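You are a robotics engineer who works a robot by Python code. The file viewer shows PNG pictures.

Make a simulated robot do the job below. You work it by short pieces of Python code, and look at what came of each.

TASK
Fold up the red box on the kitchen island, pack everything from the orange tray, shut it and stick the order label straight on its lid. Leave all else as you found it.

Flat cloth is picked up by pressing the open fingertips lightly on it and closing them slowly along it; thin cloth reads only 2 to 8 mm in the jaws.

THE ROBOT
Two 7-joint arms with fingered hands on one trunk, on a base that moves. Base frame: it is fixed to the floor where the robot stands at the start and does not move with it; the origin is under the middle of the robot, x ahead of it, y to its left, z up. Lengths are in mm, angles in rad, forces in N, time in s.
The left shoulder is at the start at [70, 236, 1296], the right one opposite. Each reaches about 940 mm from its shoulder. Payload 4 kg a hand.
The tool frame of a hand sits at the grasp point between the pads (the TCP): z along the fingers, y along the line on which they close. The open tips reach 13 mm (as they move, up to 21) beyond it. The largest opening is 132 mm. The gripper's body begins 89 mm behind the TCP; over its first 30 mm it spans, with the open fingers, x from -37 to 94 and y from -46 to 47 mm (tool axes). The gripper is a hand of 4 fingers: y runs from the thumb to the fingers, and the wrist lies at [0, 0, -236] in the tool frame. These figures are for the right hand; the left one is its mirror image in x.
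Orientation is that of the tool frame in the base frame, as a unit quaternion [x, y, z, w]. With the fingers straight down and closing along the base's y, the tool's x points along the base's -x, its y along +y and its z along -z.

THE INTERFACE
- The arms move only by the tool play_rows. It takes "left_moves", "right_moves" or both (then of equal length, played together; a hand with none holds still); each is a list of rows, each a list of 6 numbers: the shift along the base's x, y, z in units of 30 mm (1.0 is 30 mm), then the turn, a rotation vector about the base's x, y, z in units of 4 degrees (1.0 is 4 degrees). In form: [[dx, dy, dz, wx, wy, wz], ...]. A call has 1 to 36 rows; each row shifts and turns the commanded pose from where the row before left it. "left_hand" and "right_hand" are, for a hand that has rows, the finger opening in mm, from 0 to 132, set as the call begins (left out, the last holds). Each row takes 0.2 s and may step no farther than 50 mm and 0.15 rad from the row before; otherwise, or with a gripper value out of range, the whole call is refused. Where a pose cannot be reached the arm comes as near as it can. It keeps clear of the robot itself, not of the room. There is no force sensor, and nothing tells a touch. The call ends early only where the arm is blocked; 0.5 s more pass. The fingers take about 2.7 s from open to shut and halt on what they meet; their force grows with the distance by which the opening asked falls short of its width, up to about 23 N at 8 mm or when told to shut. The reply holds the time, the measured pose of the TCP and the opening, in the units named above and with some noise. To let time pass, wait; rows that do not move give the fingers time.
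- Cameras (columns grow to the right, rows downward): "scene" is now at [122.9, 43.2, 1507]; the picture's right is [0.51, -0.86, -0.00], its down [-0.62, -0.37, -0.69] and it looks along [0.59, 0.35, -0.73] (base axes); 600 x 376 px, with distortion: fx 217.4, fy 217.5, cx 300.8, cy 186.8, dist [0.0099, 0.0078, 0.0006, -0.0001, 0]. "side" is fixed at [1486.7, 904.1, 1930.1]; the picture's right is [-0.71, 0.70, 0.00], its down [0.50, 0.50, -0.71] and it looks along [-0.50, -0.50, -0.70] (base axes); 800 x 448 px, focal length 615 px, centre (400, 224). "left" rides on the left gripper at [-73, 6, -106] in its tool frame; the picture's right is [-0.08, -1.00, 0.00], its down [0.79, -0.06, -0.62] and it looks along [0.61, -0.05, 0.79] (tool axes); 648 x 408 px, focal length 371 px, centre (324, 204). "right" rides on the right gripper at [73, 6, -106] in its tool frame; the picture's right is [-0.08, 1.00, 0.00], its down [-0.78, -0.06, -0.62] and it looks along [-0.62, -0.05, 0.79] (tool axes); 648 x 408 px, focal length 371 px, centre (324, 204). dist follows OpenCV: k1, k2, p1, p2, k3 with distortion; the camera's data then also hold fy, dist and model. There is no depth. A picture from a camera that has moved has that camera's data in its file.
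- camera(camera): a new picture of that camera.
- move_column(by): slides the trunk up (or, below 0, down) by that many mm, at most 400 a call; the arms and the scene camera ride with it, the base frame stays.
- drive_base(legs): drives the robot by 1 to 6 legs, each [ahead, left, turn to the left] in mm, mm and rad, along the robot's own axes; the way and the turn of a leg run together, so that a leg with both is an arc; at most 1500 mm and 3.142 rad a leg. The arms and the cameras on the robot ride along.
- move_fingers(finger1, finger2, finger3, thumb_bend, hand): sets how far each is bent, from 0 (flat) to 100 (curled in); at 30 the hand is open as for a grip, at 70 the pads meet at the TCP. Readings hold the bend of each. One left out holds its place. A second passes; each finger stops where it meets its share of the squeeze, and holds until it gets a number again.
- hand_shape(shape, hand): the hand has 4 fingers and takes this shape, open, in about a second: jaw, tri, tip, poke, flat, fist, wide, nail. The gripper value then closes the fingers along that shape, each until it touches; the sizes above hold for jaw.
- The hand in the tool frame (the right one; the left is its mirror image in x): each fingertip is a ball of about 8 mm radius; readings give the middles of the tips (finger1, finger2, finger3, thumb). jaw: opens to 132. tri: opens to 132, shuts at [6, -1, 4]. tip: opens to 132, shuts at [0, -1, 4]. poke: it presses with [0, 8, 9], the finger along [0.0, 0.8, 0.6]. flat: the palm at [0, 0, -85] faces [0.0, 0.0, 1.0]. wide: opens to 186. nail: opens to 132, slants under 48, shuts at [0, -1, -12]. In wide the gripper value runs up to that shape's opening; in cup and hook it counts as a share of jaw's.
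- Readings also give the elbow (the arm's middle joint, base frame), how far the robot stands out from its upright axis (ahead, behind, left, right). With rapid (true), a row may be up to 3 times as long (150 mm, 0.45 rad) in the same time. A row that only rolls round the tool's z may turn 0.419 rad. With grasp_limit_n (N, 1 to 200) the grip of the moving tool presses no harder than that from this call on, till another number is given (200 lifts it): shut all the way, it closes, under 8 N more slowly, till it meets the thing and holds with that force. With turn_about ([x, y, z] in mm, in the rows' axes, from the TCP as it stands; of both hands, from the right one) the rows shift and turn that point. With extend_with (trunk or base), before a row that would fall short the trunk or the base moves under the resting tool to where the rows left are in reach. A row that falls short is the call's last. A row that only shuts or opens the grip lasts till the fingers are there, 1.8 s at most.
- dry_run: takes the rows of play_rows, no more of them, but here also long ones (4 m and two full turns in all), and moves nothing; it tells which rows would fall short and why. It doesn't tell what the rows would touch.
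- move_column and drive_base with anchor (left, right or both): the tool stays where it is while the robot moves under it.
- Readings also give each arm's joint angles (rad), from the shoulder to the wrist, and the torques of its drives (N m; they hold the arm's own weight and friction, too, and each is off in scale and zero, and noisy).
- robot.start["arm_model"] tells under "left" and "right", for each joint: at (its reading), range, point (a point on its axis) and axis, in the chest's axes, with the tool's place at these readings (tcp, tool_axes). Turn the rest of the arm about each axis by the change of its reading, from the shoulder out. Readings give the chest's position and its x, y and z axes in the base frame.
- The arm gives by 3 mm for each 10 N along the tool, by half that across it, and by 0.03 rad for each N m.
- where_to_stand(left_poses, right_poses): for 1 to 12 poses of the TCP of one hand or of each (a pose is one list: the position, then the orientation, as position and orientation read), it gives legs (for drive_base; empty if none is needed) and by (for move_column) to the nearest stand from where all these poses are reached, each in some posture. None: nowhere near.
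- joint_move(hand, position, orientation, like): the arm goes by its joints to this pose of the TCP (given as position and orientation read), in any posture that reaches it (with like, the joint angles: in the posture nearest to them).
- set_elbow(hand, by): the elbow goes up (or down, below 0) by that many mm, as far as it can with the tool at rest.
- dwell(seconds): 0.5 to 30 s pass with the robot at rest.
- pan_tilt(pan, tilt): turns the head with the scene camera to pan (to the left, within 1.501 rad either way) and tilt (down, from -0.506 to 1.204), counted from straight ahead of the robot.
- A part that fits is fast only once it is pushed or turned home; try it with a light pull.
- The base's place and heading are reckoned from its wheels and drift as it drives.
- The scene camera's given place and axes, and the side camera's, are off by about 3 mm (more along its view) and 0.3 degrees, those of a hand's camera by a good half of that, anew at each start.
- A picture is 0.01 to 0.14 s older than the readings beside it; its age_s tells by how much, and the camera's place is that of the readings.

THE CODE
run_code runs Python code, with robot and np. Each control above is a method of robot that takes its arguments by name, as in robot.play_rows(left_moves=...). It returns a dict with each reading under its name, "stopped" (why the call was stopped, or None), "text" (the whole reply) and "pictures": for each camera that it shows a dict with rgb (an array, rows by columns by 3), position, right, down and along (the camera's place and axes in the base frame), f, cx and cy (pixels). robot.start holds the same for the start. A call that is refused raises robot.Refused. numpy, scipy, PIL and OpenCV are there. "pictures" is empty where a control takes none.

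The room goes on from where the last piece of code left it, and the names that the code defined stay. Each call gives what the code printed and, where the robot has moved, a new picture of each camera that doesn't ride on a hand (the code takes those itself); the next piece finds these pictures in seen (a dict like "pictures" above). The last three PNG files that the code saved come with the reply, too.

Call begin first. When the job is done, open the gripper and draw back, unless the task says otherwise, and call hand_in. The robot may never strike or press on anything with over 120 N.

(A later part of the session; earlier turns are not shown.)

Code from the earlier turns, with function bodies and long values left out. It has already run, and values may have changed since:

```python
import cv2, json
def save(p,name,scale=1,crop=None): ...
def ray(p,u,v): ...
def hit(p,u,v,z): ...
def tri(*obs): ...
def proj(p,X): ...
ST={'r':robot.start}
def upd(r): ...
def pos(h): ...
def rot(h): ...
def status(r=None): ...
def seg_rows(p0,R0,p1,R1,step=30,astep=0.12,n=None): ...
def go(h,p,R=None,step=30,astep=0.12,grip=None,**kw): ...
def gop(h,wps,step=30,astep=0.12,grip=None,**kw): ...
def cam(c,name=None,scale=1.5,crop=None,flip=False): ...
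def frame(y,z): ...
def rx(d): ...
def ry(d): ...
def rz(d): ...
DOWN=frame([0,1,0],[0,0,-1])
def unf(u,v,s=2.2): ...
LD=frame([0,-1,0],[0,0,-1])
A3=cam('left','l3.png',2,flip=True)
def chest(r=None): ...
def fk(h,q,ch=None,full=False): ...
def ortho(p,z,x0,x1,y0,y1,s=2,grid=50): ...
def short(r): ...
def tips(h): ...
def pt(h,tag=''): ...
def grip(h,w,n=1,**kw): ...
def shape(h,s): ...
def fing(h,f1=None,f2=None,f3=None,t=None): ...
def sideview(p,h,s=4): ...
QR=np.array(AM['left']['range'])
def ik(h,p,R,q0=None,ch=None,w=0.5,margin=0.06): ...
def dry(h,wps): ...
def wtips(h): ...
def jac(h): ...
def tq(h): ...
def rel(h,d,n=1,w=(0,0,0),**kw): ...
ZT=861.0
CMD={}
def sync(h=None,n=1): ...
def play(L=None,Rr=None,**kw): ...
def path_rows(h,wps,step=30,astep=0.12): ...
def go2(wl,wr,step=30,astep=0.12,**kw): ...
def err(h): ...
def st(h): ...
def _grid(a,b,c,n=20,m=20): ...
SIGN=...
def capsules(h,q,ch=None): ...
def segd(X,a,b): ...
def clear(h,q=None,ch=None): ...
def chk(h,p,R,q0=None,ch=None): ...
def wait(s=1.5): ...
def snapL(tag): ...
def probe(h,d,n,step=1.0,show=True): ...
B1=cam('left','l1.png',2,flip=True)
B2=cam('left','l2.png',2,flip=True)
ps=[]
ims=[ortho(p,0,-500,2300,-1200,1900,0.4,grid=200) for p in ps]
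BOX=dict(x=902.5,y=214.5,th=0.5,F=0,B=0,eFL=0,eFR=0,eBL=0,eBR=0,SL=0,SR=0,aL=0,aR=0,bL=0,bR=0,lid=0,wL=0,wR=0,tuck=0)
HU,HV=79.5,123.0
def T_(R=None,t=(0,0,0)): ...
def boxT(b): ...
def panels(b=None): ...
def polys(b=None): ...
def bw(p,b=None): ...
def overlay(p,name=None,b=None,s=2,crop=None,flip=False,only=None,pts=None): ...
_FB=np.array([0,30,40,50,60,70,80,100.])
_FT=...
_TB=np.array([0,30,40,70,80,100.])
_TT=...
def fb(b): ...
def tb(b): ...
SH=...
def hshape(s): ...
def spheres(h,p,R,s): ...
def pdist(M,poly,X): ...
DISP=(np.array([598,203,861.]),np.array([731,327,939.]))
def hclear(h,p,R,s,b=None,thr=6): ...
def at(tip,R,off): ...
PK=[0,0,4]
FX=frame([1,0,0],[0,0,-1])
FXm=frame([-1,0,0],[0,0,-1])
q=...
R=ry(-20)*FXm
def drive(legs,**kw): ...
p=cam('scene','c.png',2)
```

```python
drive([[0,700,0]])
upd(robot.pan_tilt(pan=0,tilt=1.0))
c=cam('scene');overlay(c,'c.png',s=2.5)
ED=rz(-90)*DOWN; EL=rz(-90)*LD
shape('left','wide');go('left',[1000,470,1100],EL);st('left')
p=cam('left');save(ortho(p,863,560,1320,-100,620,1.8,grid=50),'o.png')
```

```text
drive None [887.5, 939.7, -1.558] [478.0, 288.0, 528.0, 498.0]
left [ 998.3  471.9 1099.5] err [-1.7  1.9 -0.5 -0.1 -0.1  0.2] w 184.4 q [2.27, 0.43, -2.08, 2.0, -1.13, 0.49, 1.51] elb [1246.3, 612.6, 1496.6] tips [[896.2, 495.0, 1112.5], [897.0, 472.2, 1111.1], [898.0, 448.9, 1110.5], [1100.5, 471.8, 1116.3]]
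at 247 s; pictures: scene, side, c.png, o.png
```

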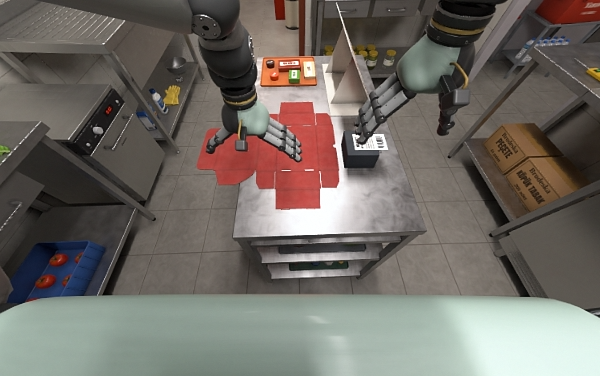

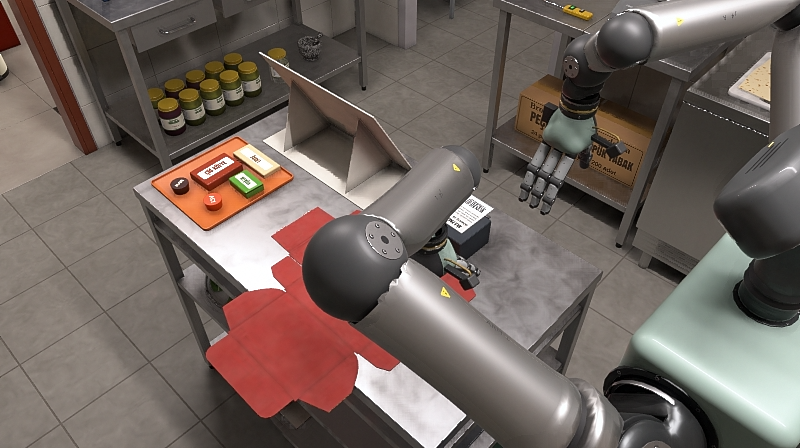

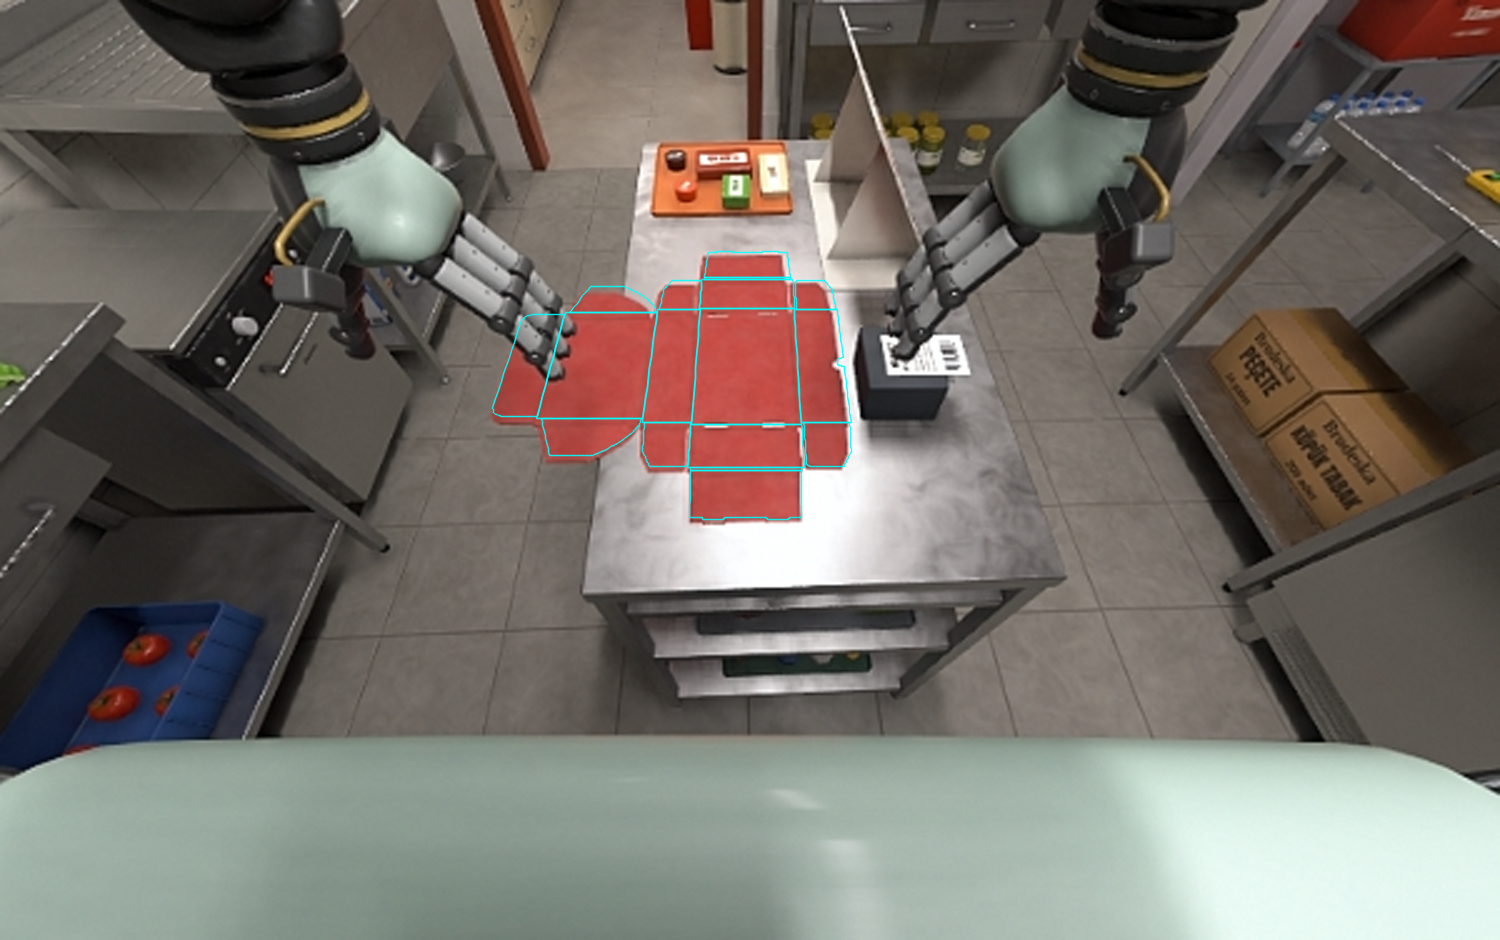

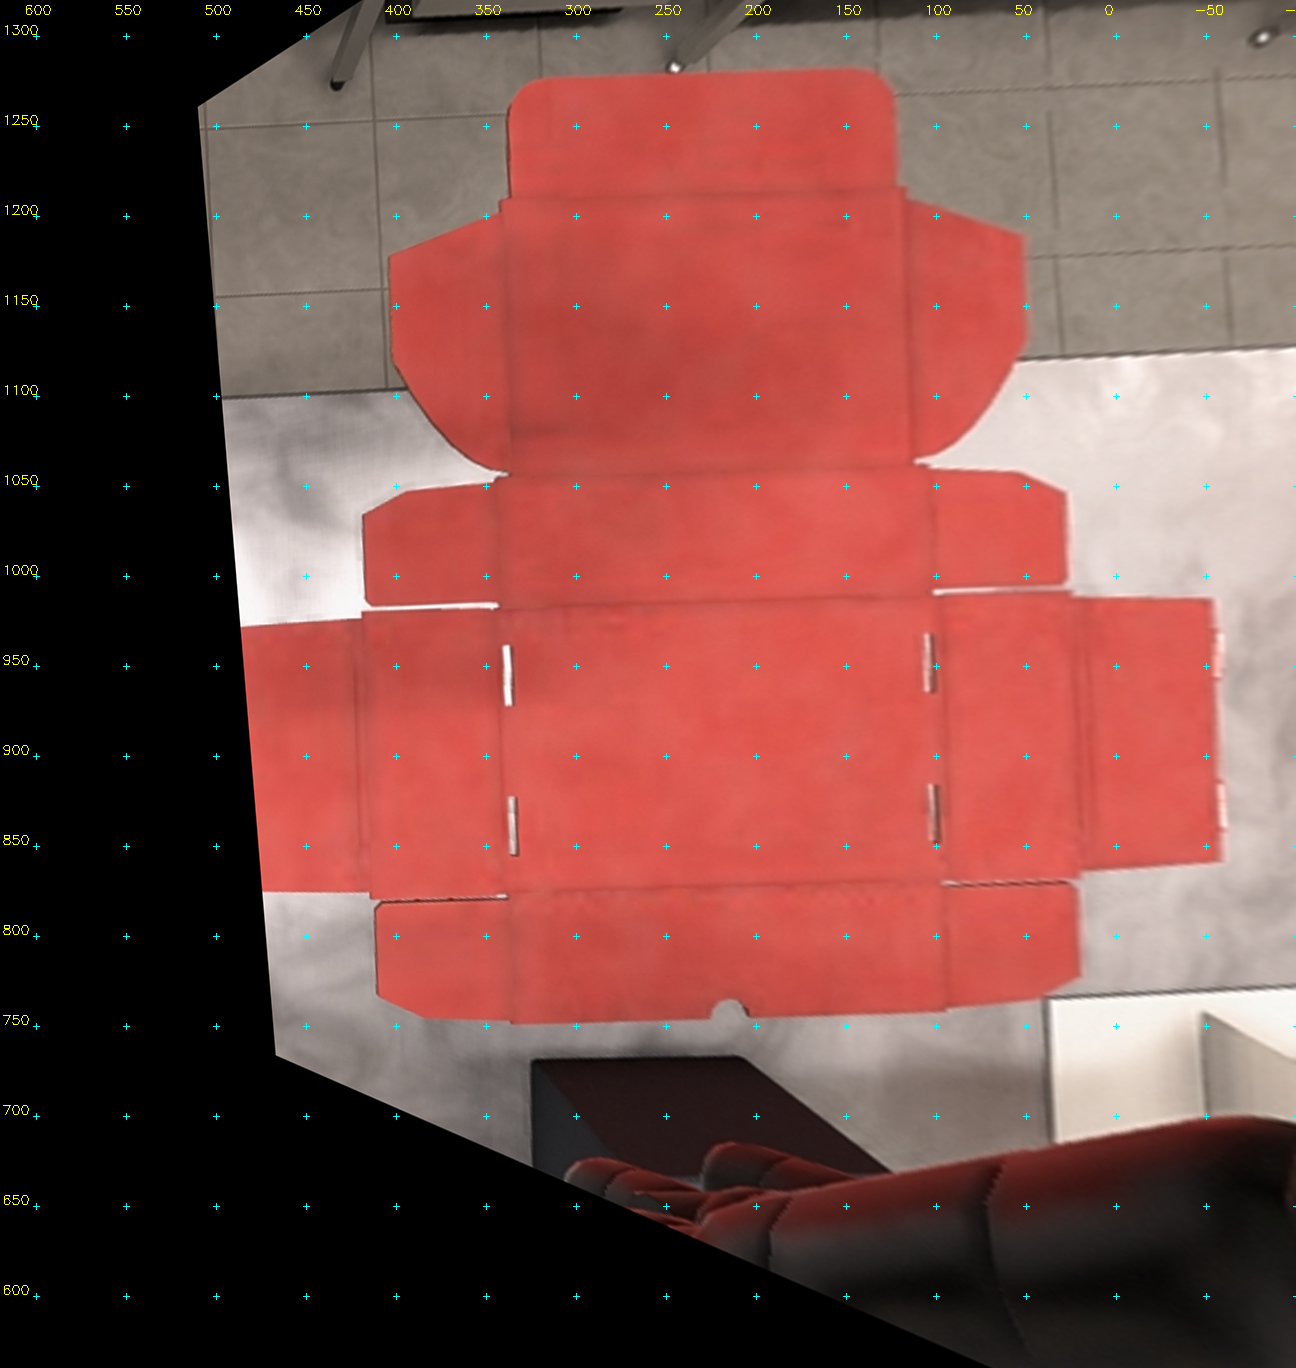

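```python
BOX.update(x=906,y=219,th=1.7)
drive([[40,0,0]])
grip('left',165,4);wait(1);pt('left')
go('left',[965,310,900],EL);go('left',[965,310,873],EL,step=10);st('left')
probe('left',[0,0,-1],6,1.5)
rel('left',[0,60,0],8);st('left')
c=cam('scene');overlay(c,'c.png',s=3,crop=(150,50,450,260))
```

```text
drive None [886.5, 900.4, -1.567] [515.0, 288.0, 429.0, 498.0]
 wide 165.2 [14.0, 14.0, 14.0, 0.0] [[-23.1, 90.9, -4.9], [0.0, 91.3, -5.2], [22.8, 90.5, -5.9], [0.5, -92.2, -7.3]]
left [965.  311.8 872.8] err [-0.   1.8 -0.2 -0.1 -0.1  0.2] w 165.1 q [1.72, 0.14, -2.22, 1.32, -0.98, 0.28, 1.22] elb [1151.3, 488.3, 1327.6] tips [[874.0, 334.6, 877.5], [873.7, 311.5, 877.9], [874.6, 288.8, 878.6], [1057.2, 311.6, 880.2]]
[965.  310.  871.5] [-2.  -0.   0.5 -0.1 -0.1  0.2] [876.7 877.1 877.8 879.4] [23.1 -0.1  7.  -2.4]
[965. 310. 870.] [-0.   1.5  0.6 -0.1 -0.1  0.2] [875.3 875.7 876.4 878. ] [23.3  0.   7.1 -2.6]
[965.  310.  868.5] [-0.1  0.7 -0.4 -0.1 -0.1  0.2] [872.8 873.2 873.9 875.5] [23.4  0.8  7.3 -2. ]
[965. 310. 867.] [ 0.1  0.5  0.  -0.1 -0.1  0.2] [871.7 872.1 872.8 874.4] [23.3  0.4  7.  -2.5]
[965.  310.  865.5] [-1.2  1.9  0.1 -0.1 -0.1  0.2] [870.3 870.7 871.4 873. ] [24.   0.8  7.1 -2. ]
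[965. 310. 864.] [ 0.1  1.  -0.5 -0.1 -0.1  0.2] [868.2 870.2 869.3 870.9] [22.4  0.9  6.8 -2.1]
left [965.1 370.2 864.7] err [ 0.1  0.2  0.7 -0.2  0.2  0.3] w 165.2 q [1.71, 0.23, -2.18, 1.58, -0.99, 0.13, 1.34] elb [1180.2, 491.9, 1328.7] tips [[873.8, 392.6, 870.4], [873.6, 370.4, 870.4], [874.8, 346.9, 871.1], [1057.3, 370.3, 871.6]]
at 260 s; pictures: scene, side, c.png
```

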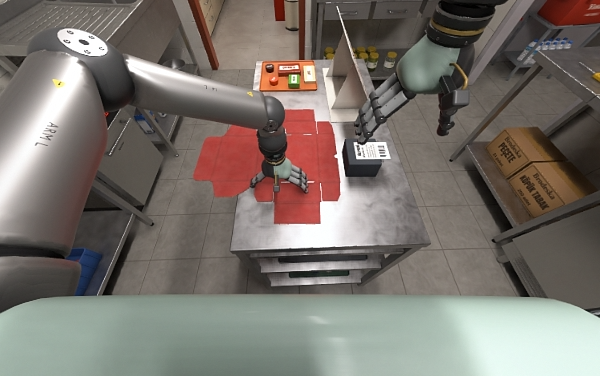

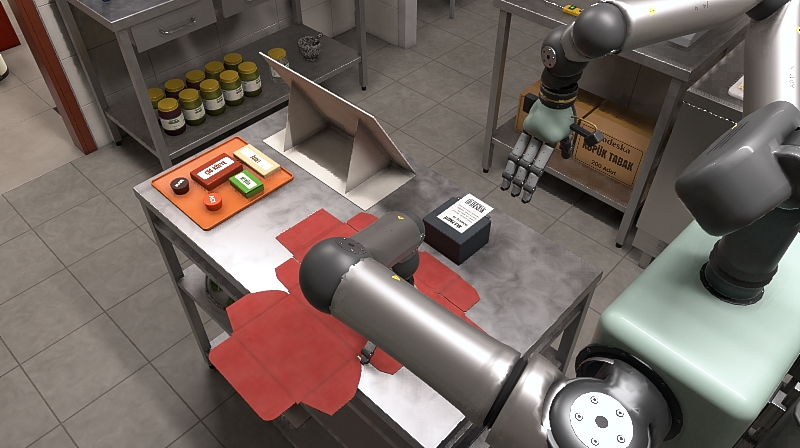

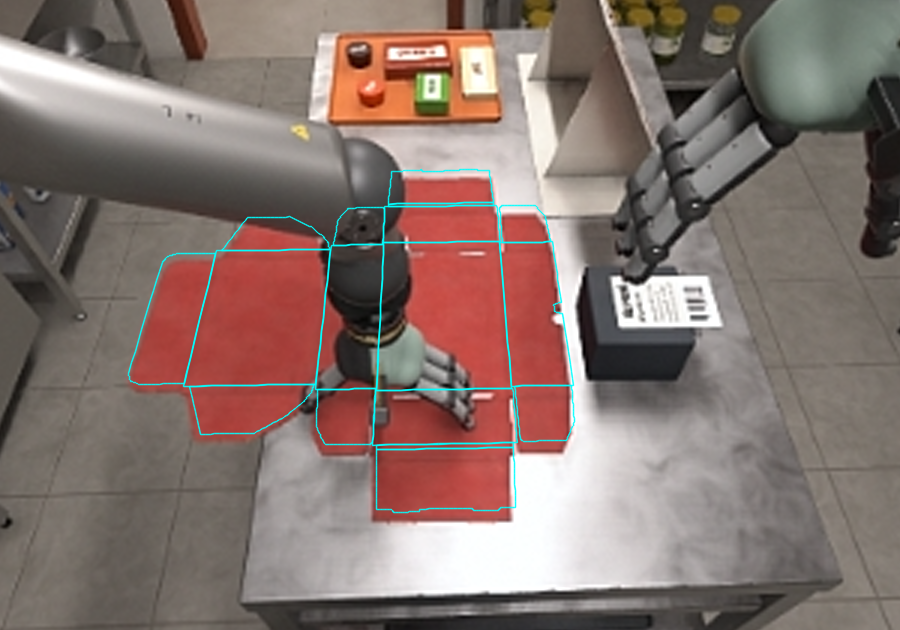

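```python
rel('left',[0,0,100],4);go('left',[1020,470,1080],EL)
p=cam('left');save(ortho(p,863,700,1320,-60,500,2,grid=50),'o.png')
RP=frame([0,0,-1],[-0.34,-0.94,0])
q=chk('left',[1200,520,1000],RP);q=chk('left',[1190,480,862],RP,q);q=chk('left',[1160,390,862],RP,q);q=chk('left',[1160,590,862],RP,q)
dry('left',[([1200,500,1000],RP),([1190,480,862],RP),([1160,390,862],RP),([1160,590,862],RP)])
```

```text
left [1200.  520. 1000.] e 74.0 27.7 q [1.57, 0.83, -2.51, 2.45, -1.41, -1.95, 0.39] elb [1365.9  586.7 1272.5] clear sign/table (647, 106)
left [1190.  480.  862.] e 41.5 30.8 q [1.32, 0.62, -2.51, 2.15, -1.41, -1.95, 0.54] elb [1309.6  556.4 1200.5] clear sign/table (658, 6)
left [1160.  390.  862.] e 29.9 24.2 q [1.31, 0.45, -2.51, 1.89, -1.41, -1.95, 0.68] elb [1256.3  530.1 1190.3] clear sign/table (599, -14)
left [1160.  590.  862.] e 53.5 36.9 q [1.28, 0.7, -2.51, 2.41, -1.39, -1.95, 0.35] elb [1332.4  576.1 1193.5] clear sign/table (704, 30)
left hand would fall short: row 1, 2, 3, 4, 5, 6, 7, 8 (row 1: joint 4, 5 at its end (1 is at the shoulder); short by 46.0 mm and 0.541 rad; another posture of the arm reaches the last pose; with extend_with the robot looks for a place from which the rows are in reach)
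left fingertips at the last pose, as now bent (base frame): [[1183.0, 589.0, 772.0], [1161.0, 596.0, 772.0], [1140.0, 604.0, 770.0], [1161.0, 597.0, 954.0]]
at 263 s; pictures: scene, side, o.png
```

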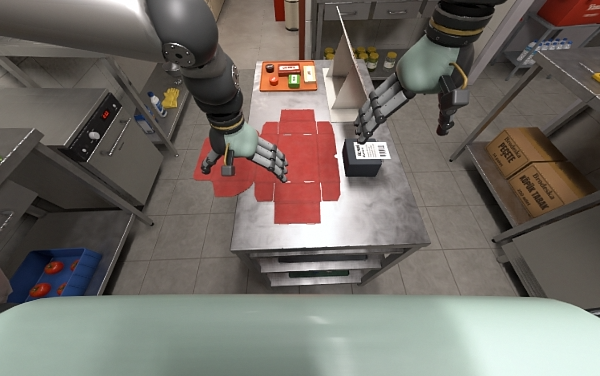

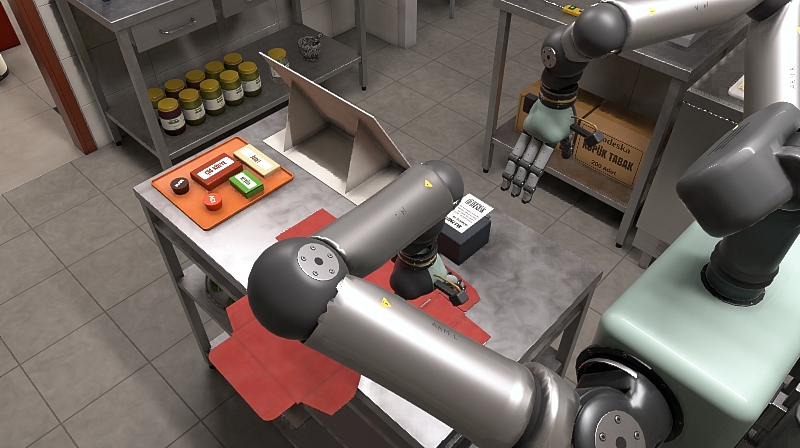

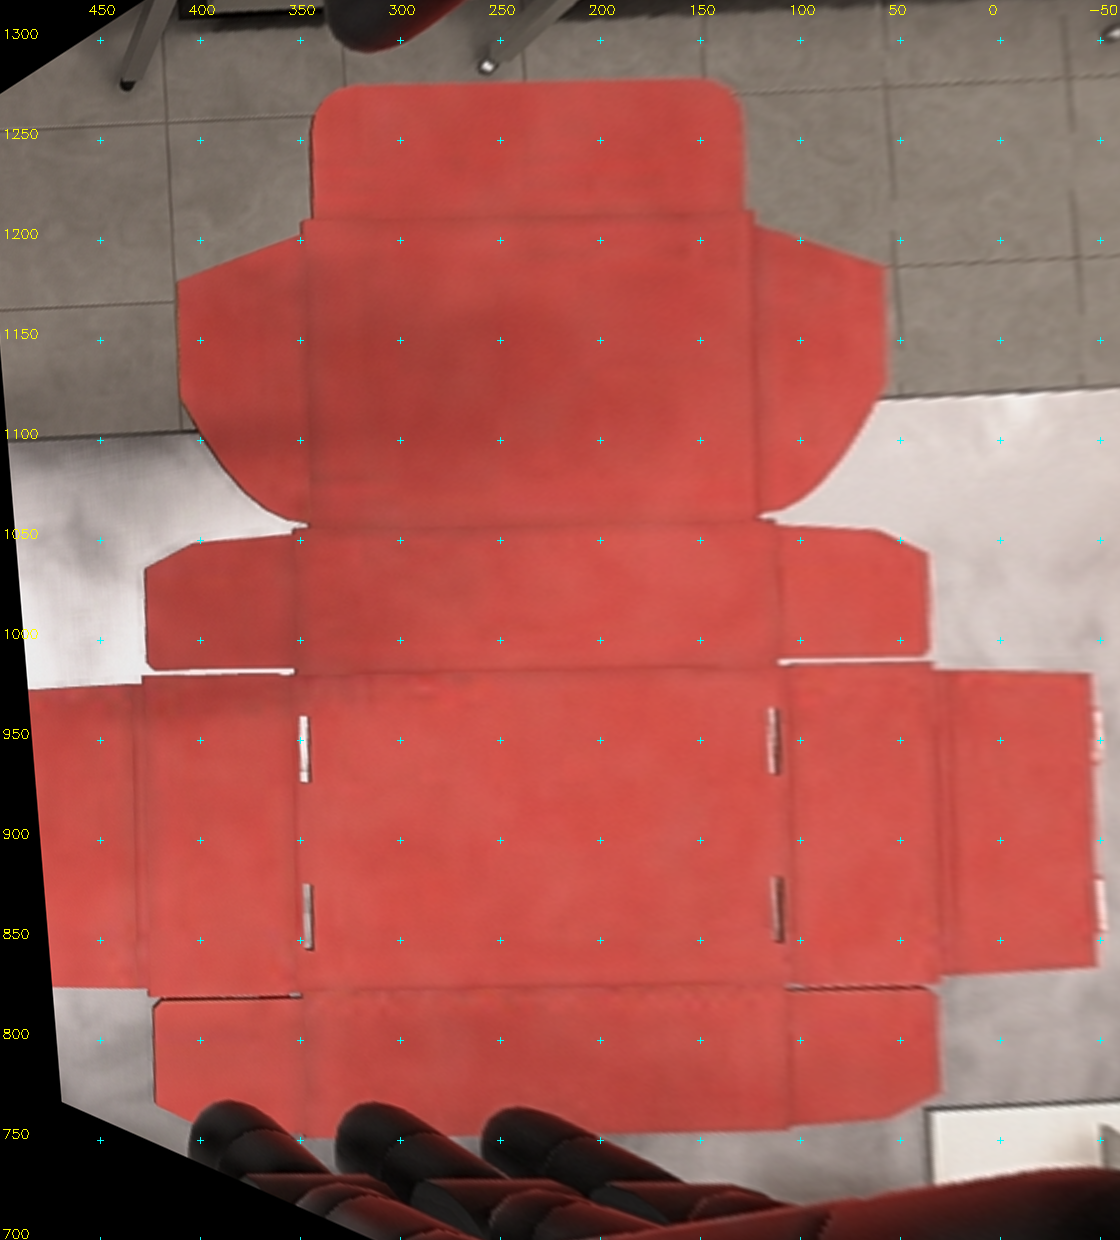

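```python
BOX.update(x=905.5,y=228.5,th=1.1)
def iks(h,p,R,n=30,ch=None,show=6):
    rng=np.random.default_rng(0);S=[]
    for i in range(n):
        q0=QR[:,0]+rng.random(7)*(QR[:,1]-QR[:,0]);q,e,ea=ik(h,np.array(p,float),R,q0,ch,w=0.3,margin=0.12)
        if e<1 and ea<0.5: S.append((np.min(np.minimum(q-QR[:,0],QR[:,1]-q)),q))
    S.sort(key=lambda s:-s[0])
    for m,q in S[:show]: print(round(m,2),np.round(q,2).tolist(),fk(h,q,ch,True)[2][3],clear(h,q,ch))
    return [s[1] for s in S]
for RP in(frame([0,0,-1],[-0.34,-0.94,0]),frame([0,0,-1],[-0.7,-0.7,0]),frame([0,0,1],[-0.34,-0.94,0])):
    print(RP.as_matrix()[:,1:].T.round(2).tolist());iks('left',[1160,390,862],RP);print();iks('left',[1160,590,862],RP,show=3)
```

```text
[[0.0, -0.0, -1.0], [-0.34, -0.94, -0.0]]
0.67 [-0.07, 0.96, -0.98, 1.7, 0.8, 0.24, -2.31] [1389.8  833.1 1074.8] (654, -47)
0.53 [-0.31, 0.81, -0.56, 1.73, 0.49, 0.33, -2.48] [1360.6  886.3 1049.1] (654, -47)
0.49 [-0.34, 0.77, -0.48, 1.73, 0.42, 0.34, -2.51] [1351.9  896.2 1043.2] (654, -47)
0.47 [0.18, 1.01, -1.36, 1.67, 1.0, 0.16, -2.22] [1398.9  791.3 1090.6] (654, -47)
0.46 [0.19, 1.01, -1.37, 1.66, 1.01, 0.15, -2.21] [1399.1  789.5 1091.2] (654, -47)
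0.44 [0.23, 1.01, -1.42, 1.66, 1.03, 0.14, -2.2] [1399.5  784.4 1093. ] (654, -47)

0.47 [-0.68, 0.98, -0.8, 1.88, 1.0, 0.52, -2.48] [1396.   952.  1118.6] (801, -47)
0.45 [-0.66, 0.99, -0.83, 1.88, 1.02, 0.51, -2.47] [1397.7  947.6 1118.3] (801, -47)
0.42 [-0.63, 1.0, -0.87, 1.87, 1.05, 0.5, -2.46] [1399.7  941.8 1117.9] (801, -47)
[[0.0, -0.0, -1.0], [-0.71, -0.71, -0.0]]
0.65 [0.4, 1.08, -1.49, 1.45, 0.82, 0.61, -1.99] [1413.3  758.7 1122.2] (663, -47)
0.61 [0.45, 1.08, -1.56, 1.44, 0.86, 0.6, -1.97] [1412.9  753.2 1124.1] (663, -47)
0.6 [-0.13, 0.95, -0.57, 1.52, 0.12, 0.73, -2.41] [1392.6  836.9 1078.3] (663, -47)
0.59 [0.46, 1.08, -1.59, 1.44, 0.87, 0.59, -1.96] [1412.7  750.6 1125. ] (663, -47)
0.59 [-0.13, 0.94, -0.56, 1.52, 0.1, 0.73, -2.42] [1391.4  838.4 1076.8] (663, -47)
0.58 [0.47, 1.08, -1.6, 1.44, 0.88, 0.59, -1.95] [1412.6  749.5 1125.4] (663, -47)

0.63 [-0.45, 1.21, -0.94, 1.75, 0.84, 0.78, -2.31] [1436.1  884.1 1157. ] (806, -47)
0.47 [-0.22, 1.24, -1.26, 1.73, 1.0, 0.73, -2.24] [1439.1  857.8 1156.7] (806, -47)
0.44 [-0.72, 1.12, -0.54, 1.78, 0.57, 0.84, -2.44] [1425.   925.3 1153.4] (806, -47)
[[0.0, 0.0, 1.0], [-0.34, -0.94, 0.0]]
0.75 [-0.4, 0.68, -0.33, 1.74, 0.26, 0.36, 0.55] [1330.9  914.9 1030.5] (654, -47)
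0.75 [-0.4, 0.68, -0.33, 1.74, 0.26, 0.36, 0.54] [1330.2  915.4 1030.1] (654, -47)
0.71 [-0.44, 0.33, 0.1, 1.74, -0.31, 0.36, 0.25] [1235.4  946.7  987.2] (654, -47)
0.71 [-0.45, 0.36, 0.07, 1.74, -0.27, 0.36, 0.27] [1242.7  946.5  989.9] (654, -47)
0.7 [-0.45, 0.38, 0.05, 1.74, -0.23, 0.37, 0.29] [1249.3  946.   992.5] (654, -47)
0.7 [-0.45, 0.39, 0.03, 1.74, -0.21, 0.37, 0.3] [1253.8  945.5  994.2] (654, -47)

0.4 [-0.75, 0.94, -0.68, 1.89, 0.91, 0.55, 0.63] [1388.7  968.8 1119.4] (801, -47)
0.29 [-0.78, -0.11, 0.63, 1.88, -1.0, 0.52, -0.12] [1098.8 1058.6 1031. ] (801, -47)
0.21 [-0.37, 1.07, -1.24, 1.85, 1.26, 0.42, 0.74] [1410.4  897.  1113.3] (801, -47)
at 263 s; pictures: none, as the robot has not moved
```

```python
def jmove(h,p,R,like=None):
    a=dict(hand=h,position=list(map(float,p)),orientation=list(map(float,R.as_quat())))
    if like is not None:a['like']=list(map(float,like))
    r=upd(robot.joint_move(**a));short(r);CMD[h]=[np.array(p,float),R];st(h)
    if np.linalg.norm(err(h)[:3])>6: sync(h)
    return r
RP=frame([0,0,-1],[-0.7,-0.7,0])
shape('left','jaw');go('left',[1260,480,1080],EL)
q,_,_=ik('left',np.array([1260,460,1000.]),RP,[0.1,1.1,-1.2,1.6,0.7,0.7,-2.2]);print(q)
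jmove('left',[1260,460,1000],RP,q)
grip('left',50,5)
go('left',[1250,460,862],RP,step=20);st('left')
p=cam('left');overlay(p,'l.png')
```

```text
[ 0.1  1.6 -1.2  1.8  1.   0.7 -1.8]
left [1259.9  459.8  999.9] err [-0.1 -0.2 -0.1  0.1 -0.2 -0.1] w 130.8 q [0.45, 1.58, -1.59, 1.82, 0.94, 0.67, -1.86] elb [1472.5, 823.5, 1269.3] tips [[1272.6, 440.2, 925.9], [1255.5, 456.4, 926.6], [1240.3, 473.0, 924.9], [1257.1, 457.8, 1075.7]]
left [1249.6  461.1  863.5] err [-0.4  1.1  1.5  0.1  0.   0. ] w 49.3 q [0.3, 1.2, -1.57, 1.36, 1.12, 0.73, -1.79] elb [1438.8, 788.7, 1145.6] tips [[1262.0, 441.2, 830.4], [1245.5, 458.5, 831.0], [1229.5, 473.6, 830.7], [1246.2, 458.1, 897.2]]
at 277 s; pictures: scene, side, l.png
```

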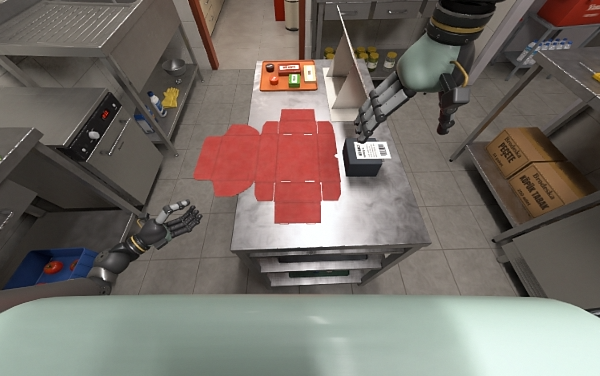

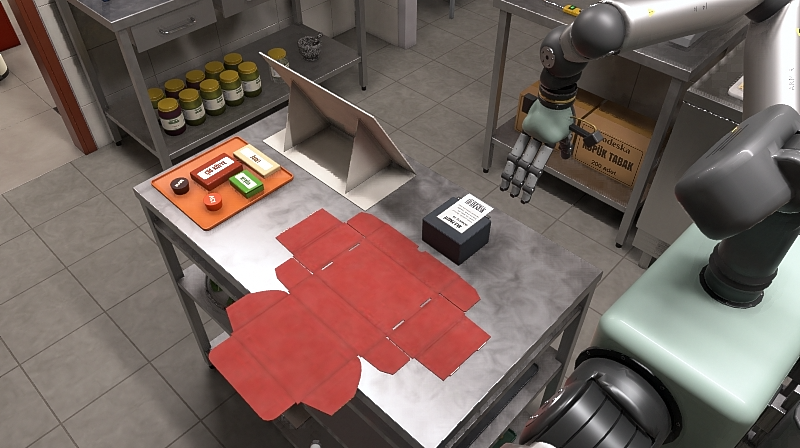

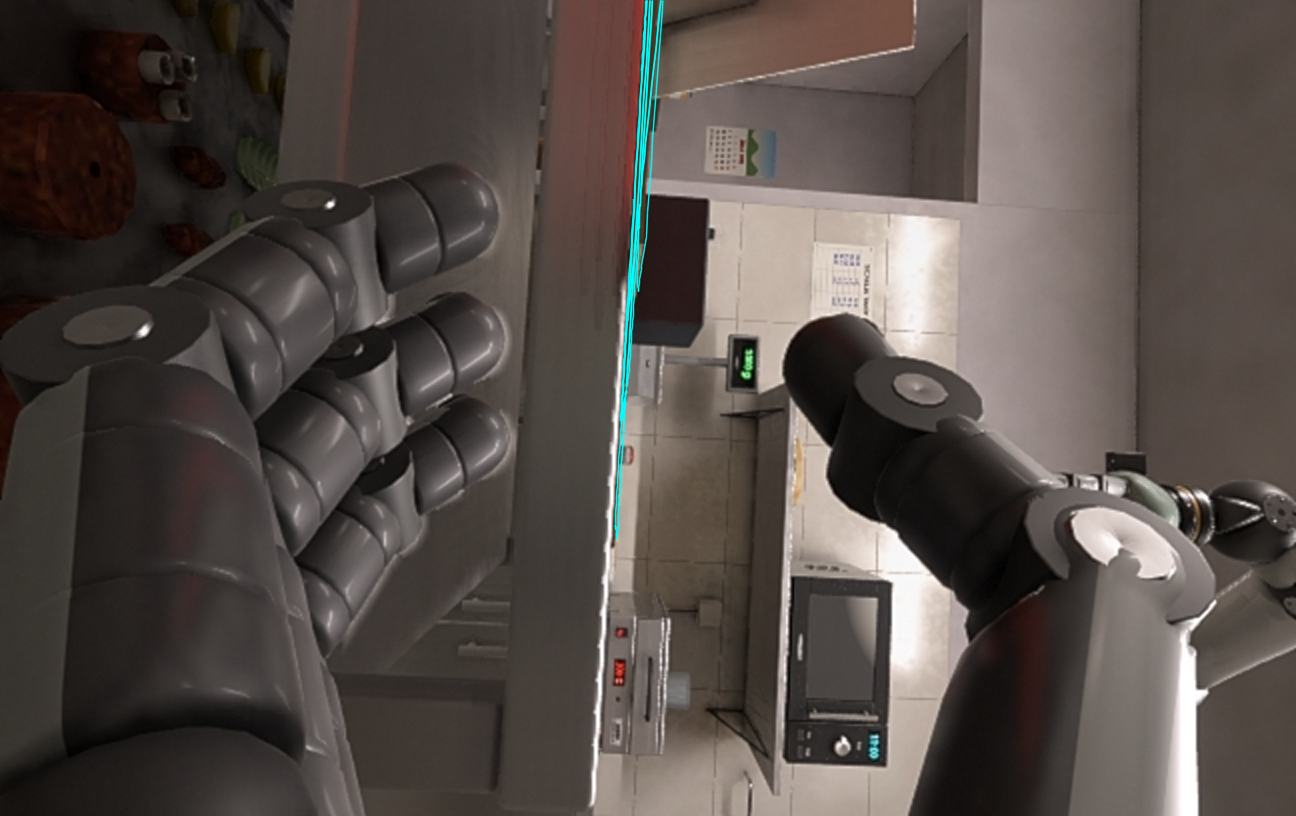

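```python
go('left',[1165,376,860.5],RP,step=15)
grip('left',0,8,grasp_limit_n=12);wait(1);st('left');pt('left')
cam('left','l.png',1.5)
rel('left',[10,60,0],6);st('left')
c=cam('scene');overlay(c,'c.png',dict(BOX,x=915.5,y=288.5),s=3,crop=(150,50,450,280))
```

```text
left [1166.   375.7  862.6] err [ 1.  -0.3  2.1  0.2  0.  -0. ] w 0.2 q [0.51, 1.07, -1.63, 1.41, 0.88, 0.58, -1.93] elb [1415.0, 738.4, 1123.8] tips [[1179.3, 356.6, 856.7], [1162.3, 371.6, 855.8], [1145.4, 387.8, 855.9], [1164.4, 373.4, 871.5]]
 jaw 0.2 [71.0, 71.0, 71.0, 70.0] [[-22.9, 5.8, 4.1], [-0.3, 6.8, 5.5], [23.1, 6.7, 6.0], [-0.5, -8.9, 2.7]]
left [1176.   435.9  861.5] err [ 1.  -0.1  1.   0.1 -0.   0.1] w 0.2 q [0.42, 1.15, -1.66, 1.52, 0.97, 0.59, -1.98] elb [1429.4, 768.5, 1141.1] tips [[1189.3, 416.8, 855.7], [1172.3, 431.8, 854.7], [1155.4, 448.0, 854.8], [1174.4, 433.6, 870.4]]
at 285 s; pictures: scene, side, l.png, c.png
```

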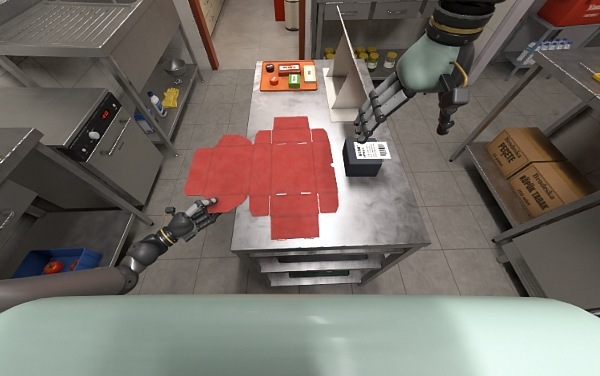

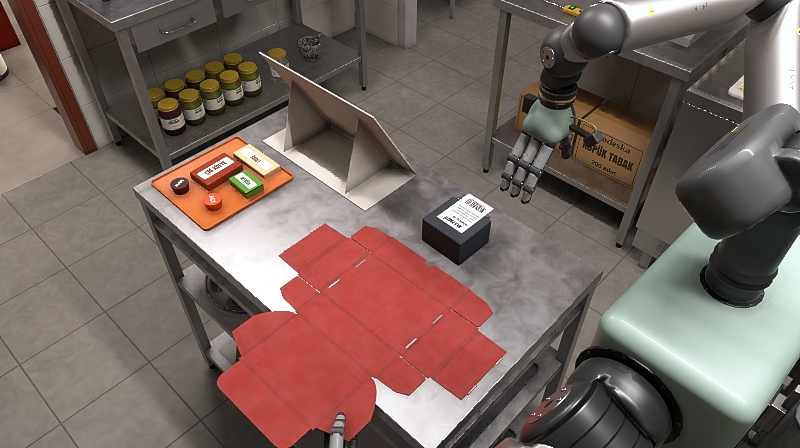

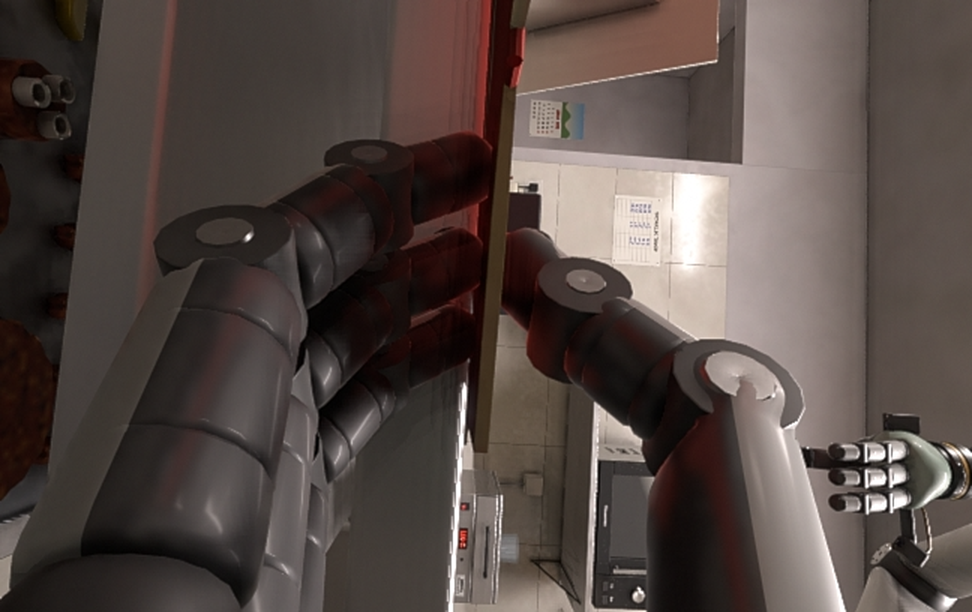

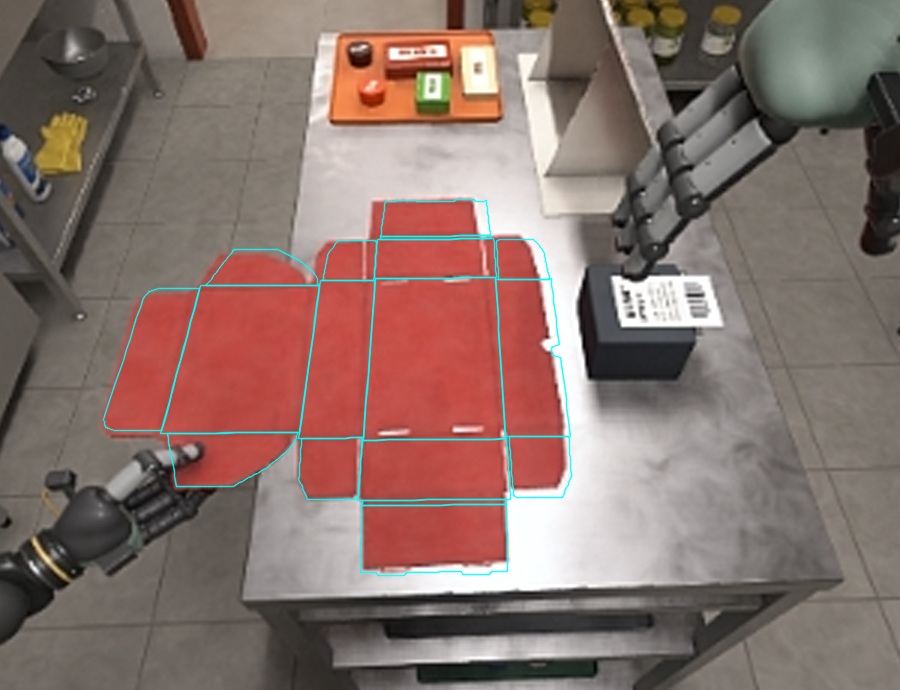

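```python
grip('left',0,3,grasp_limit_n=200)
rel('left',[5,150,1],15,w=(0,0,-3));st('left')
c=cam('scene');overlay(c,'c.png',dict(BOX,x=920.5,y=438.5),s=3,crop=(120,80,450,310))
```

```text
left [1180.5  586.   862.5] err [0.5 0.  1.  0.2 0.3 0.1] w 0.2 q [0.17, 1.26, -1.74, 1.65, 1.2, 0.72, -2.09] elb [1445.1, 819.9, 1159.0] tips [[1192.6, 566.2, 856.7], [1176.2, 583.2, 856.4], [1161.3, 599.9, 855.9], [1178.9, 583.8, 871.4]]
at 289 s; pictures: scene, side, c.png
```

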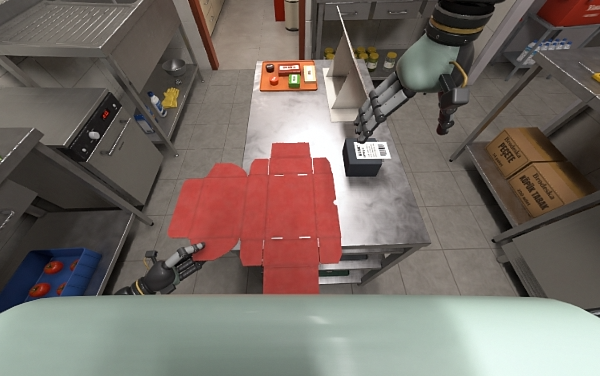

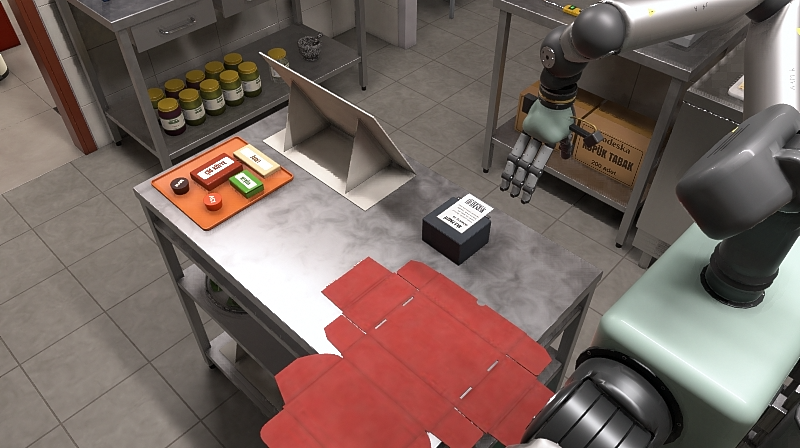

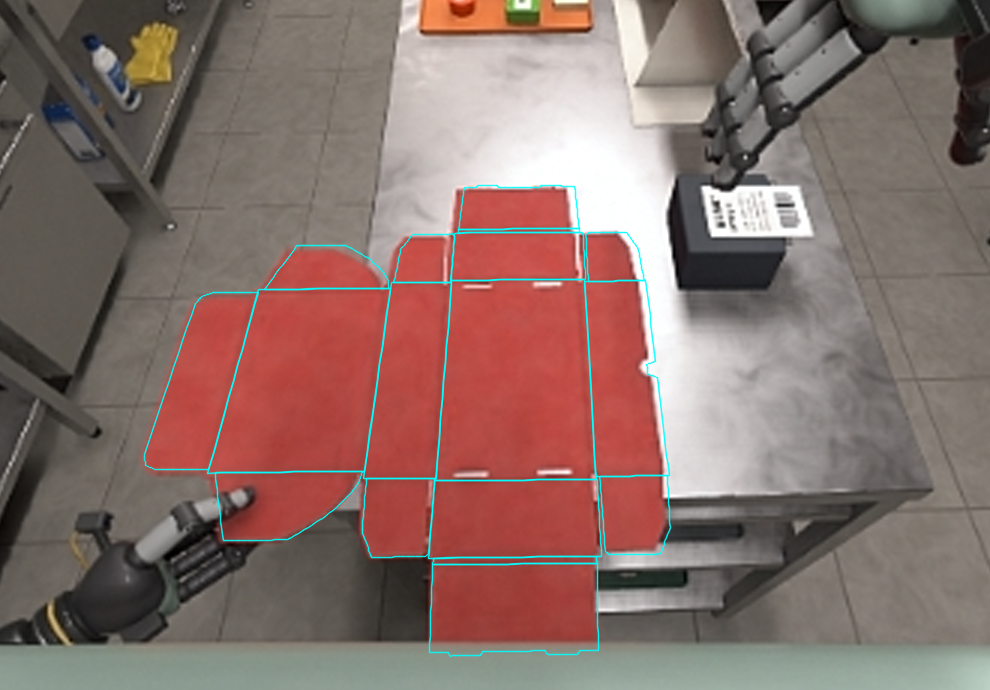

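```python
grip('left',50,6);go('left',[1270,665,861],None,step=20)
shape('right','wide');go('right',[860,560,1050],ED);st('right')
p=cam('right');save(ortho(p,863,700,1200,130,660,2.2,grid=50),'o.png')
BOX.update(x=923,y=440,th=1.5)
RHold=ry(-35)*ED
pp=at([880,440,871],RHold,[0,10,14]);chk('right',pp,RHold);print(hclear('right',pp,RHold,'flat',dict(BOX,B=125)))
```

```text
right [ 861.4  557.6 1049.1] err [ 1.4 -2.4 -0.9 -0.1 -0.1 -0.1] w 185.5 q [2.2, 0.24, -1.93, 2.3, -1.02, 0.33, 2.05] elb [600.0, 542.6, 1489.1] tips [[962.4, 580.1, 1061.7], [963.6, 557.0, 1061.4], [963.2, 535.3, 1061.4], [759.3, 557.4, 1064.8]]
right [863.8 440.  876.7] e 0.0 0.0 q [1.62, 0.65, -2.19, 1.91, -0.43, 0.07, 1.2] elb [ 467.1  534.4 1290.8] clear sign/table (353, 58)
floor:f1tip:-0 floor:f3tip:-0 table:f1tip:2 table:f3tip:2
at 298 s; pictures: scene, side, o.png
```

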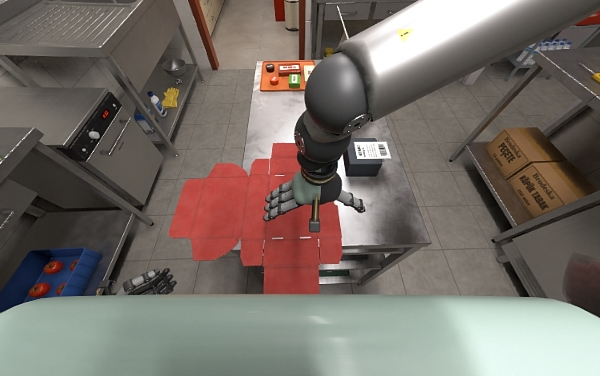

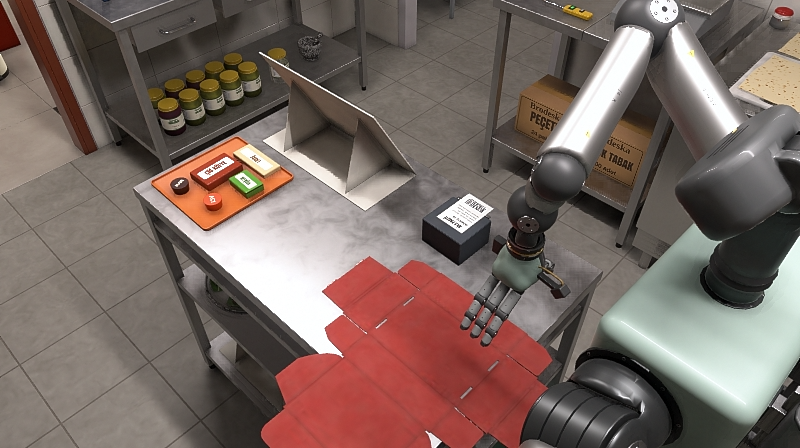

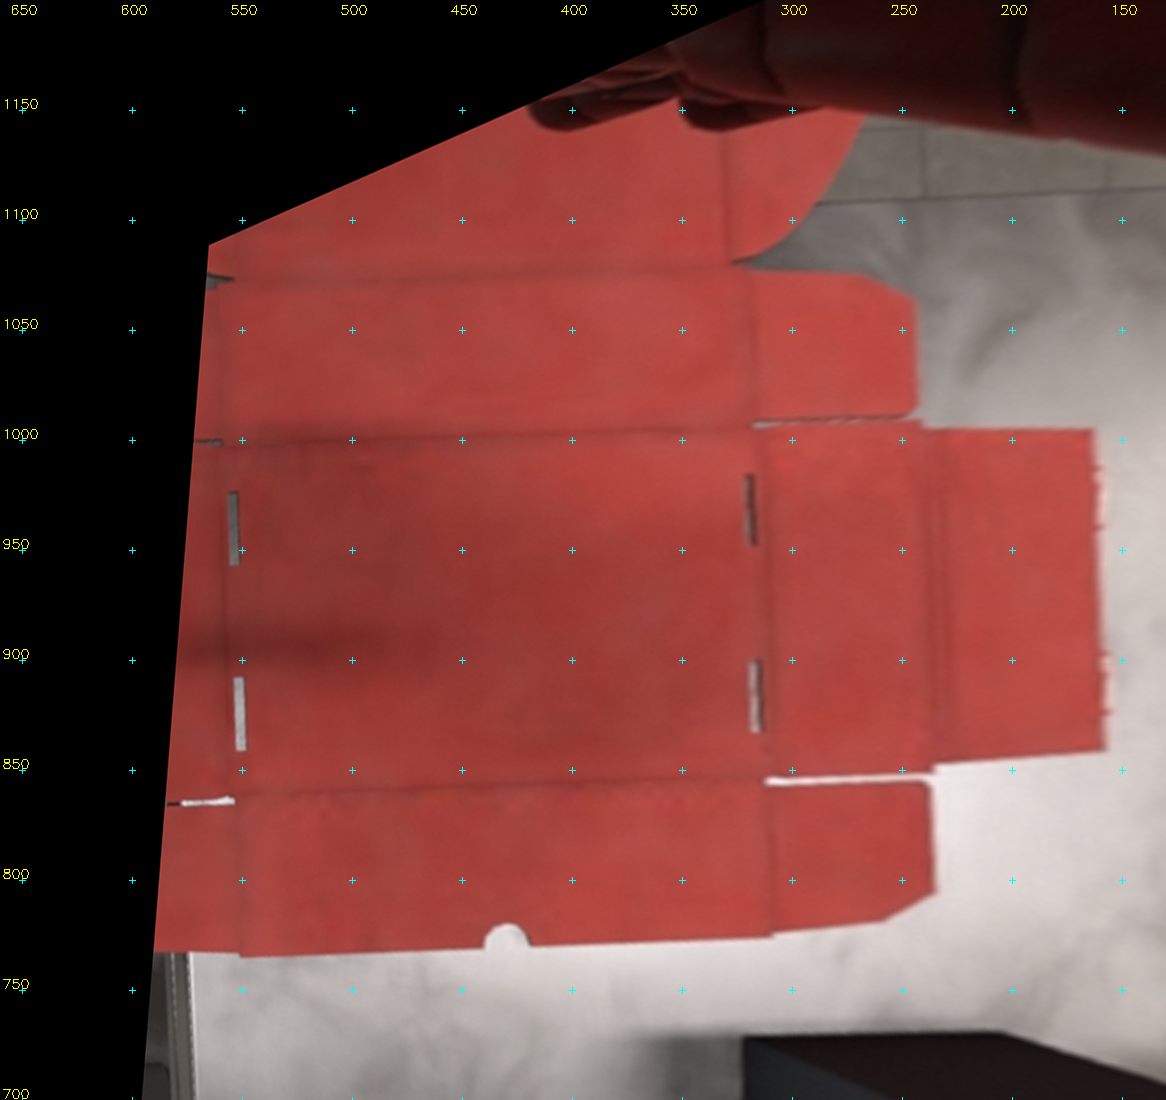

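```python
BOX.update(x=922,y=435,th=2.0)
shape('right','flat');wait(2);pt('right')
pp=at([885,435,871],RHold,[0,10,14])
go('right',pp+[0,0,60],RHold);go('right',pp+[0,0,4],RHold,step=10)
probe('right',[0,0,-1],5,1.5)
fing('left',100,100,100,0);wait(2);pt('left')
RP=CMD['left'][1]
p1=at([1145,500,845],RP,[0,-98,-10]);q=chk('left',p1,RP);q=chk('left',p1+[0,0,140],RP,q)
```

```text
flat 0.0 [64.0, 52.0, 64.0, 19.0] [[23.4, 9.0, 13.6], [-0.2, 30.4, 17.3], [-22.5, 9.9, 13.9], [0.4, 19.2, 2.5]]
[868.8 435.  879.2] [ 2.8  0.1  0.6  0.1  0.1 -0.2] [873.8 883.  874.  888.7] [17.6 -1.2  7.   0.3]
[868.8 435.  877.7] [ 2.2  0.5 -0.9  0.1  0.1 -0.2] [870.8 880.  871.  885.7] [17.5 -0.6  7.5  0.5]
[868.8 435.  876.2] [ 1.3  0.8 -0.2  0.1  0.1 -0.2] [870.6 879.2 869.8 884.9] [17.2 -0.6  7.2  0.8]
[868.8 435.  874.7] [ 2.   0.1  0.9 -0.1 -0.1 -0.1] [870.2 878.9 869.5 884.6] [16.   0.6  6.4  0.3]
[868.8 435.  873.2] [ 3.4 -0.5  2.2 -0.1 -0.1 -0.3] [870.  878.7 867.9 884.4] [15.3 -0.8  6.3  0.1]
 fingers 69.0 [100.0, 100.0, 100.0, 0.0] [[-23.1, -22.1, -44.0], [0.3, -22.5, -43.3], [22.4, -23.1, -44.7], [0.2, -94.7, -8.7]]
left [1137.6  493.3  747. ] e 0.0 0.0 q [0.12, 0.84, -1.39, 1.12, 0.96, 0.84, -2.02] elb [1361.2  800.6 1040.7] clear sign/table (733, -162)
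left [1137.6  493.3  887. ] e 0.0 0.0 q [0.18, 1.25, -1.43, 1.77, 0.82, 0.62, -2.19] elb [1444.5  807.7 1159.1] clear sign/table (714, -22)
at 310 s; pictures: scene, side
```

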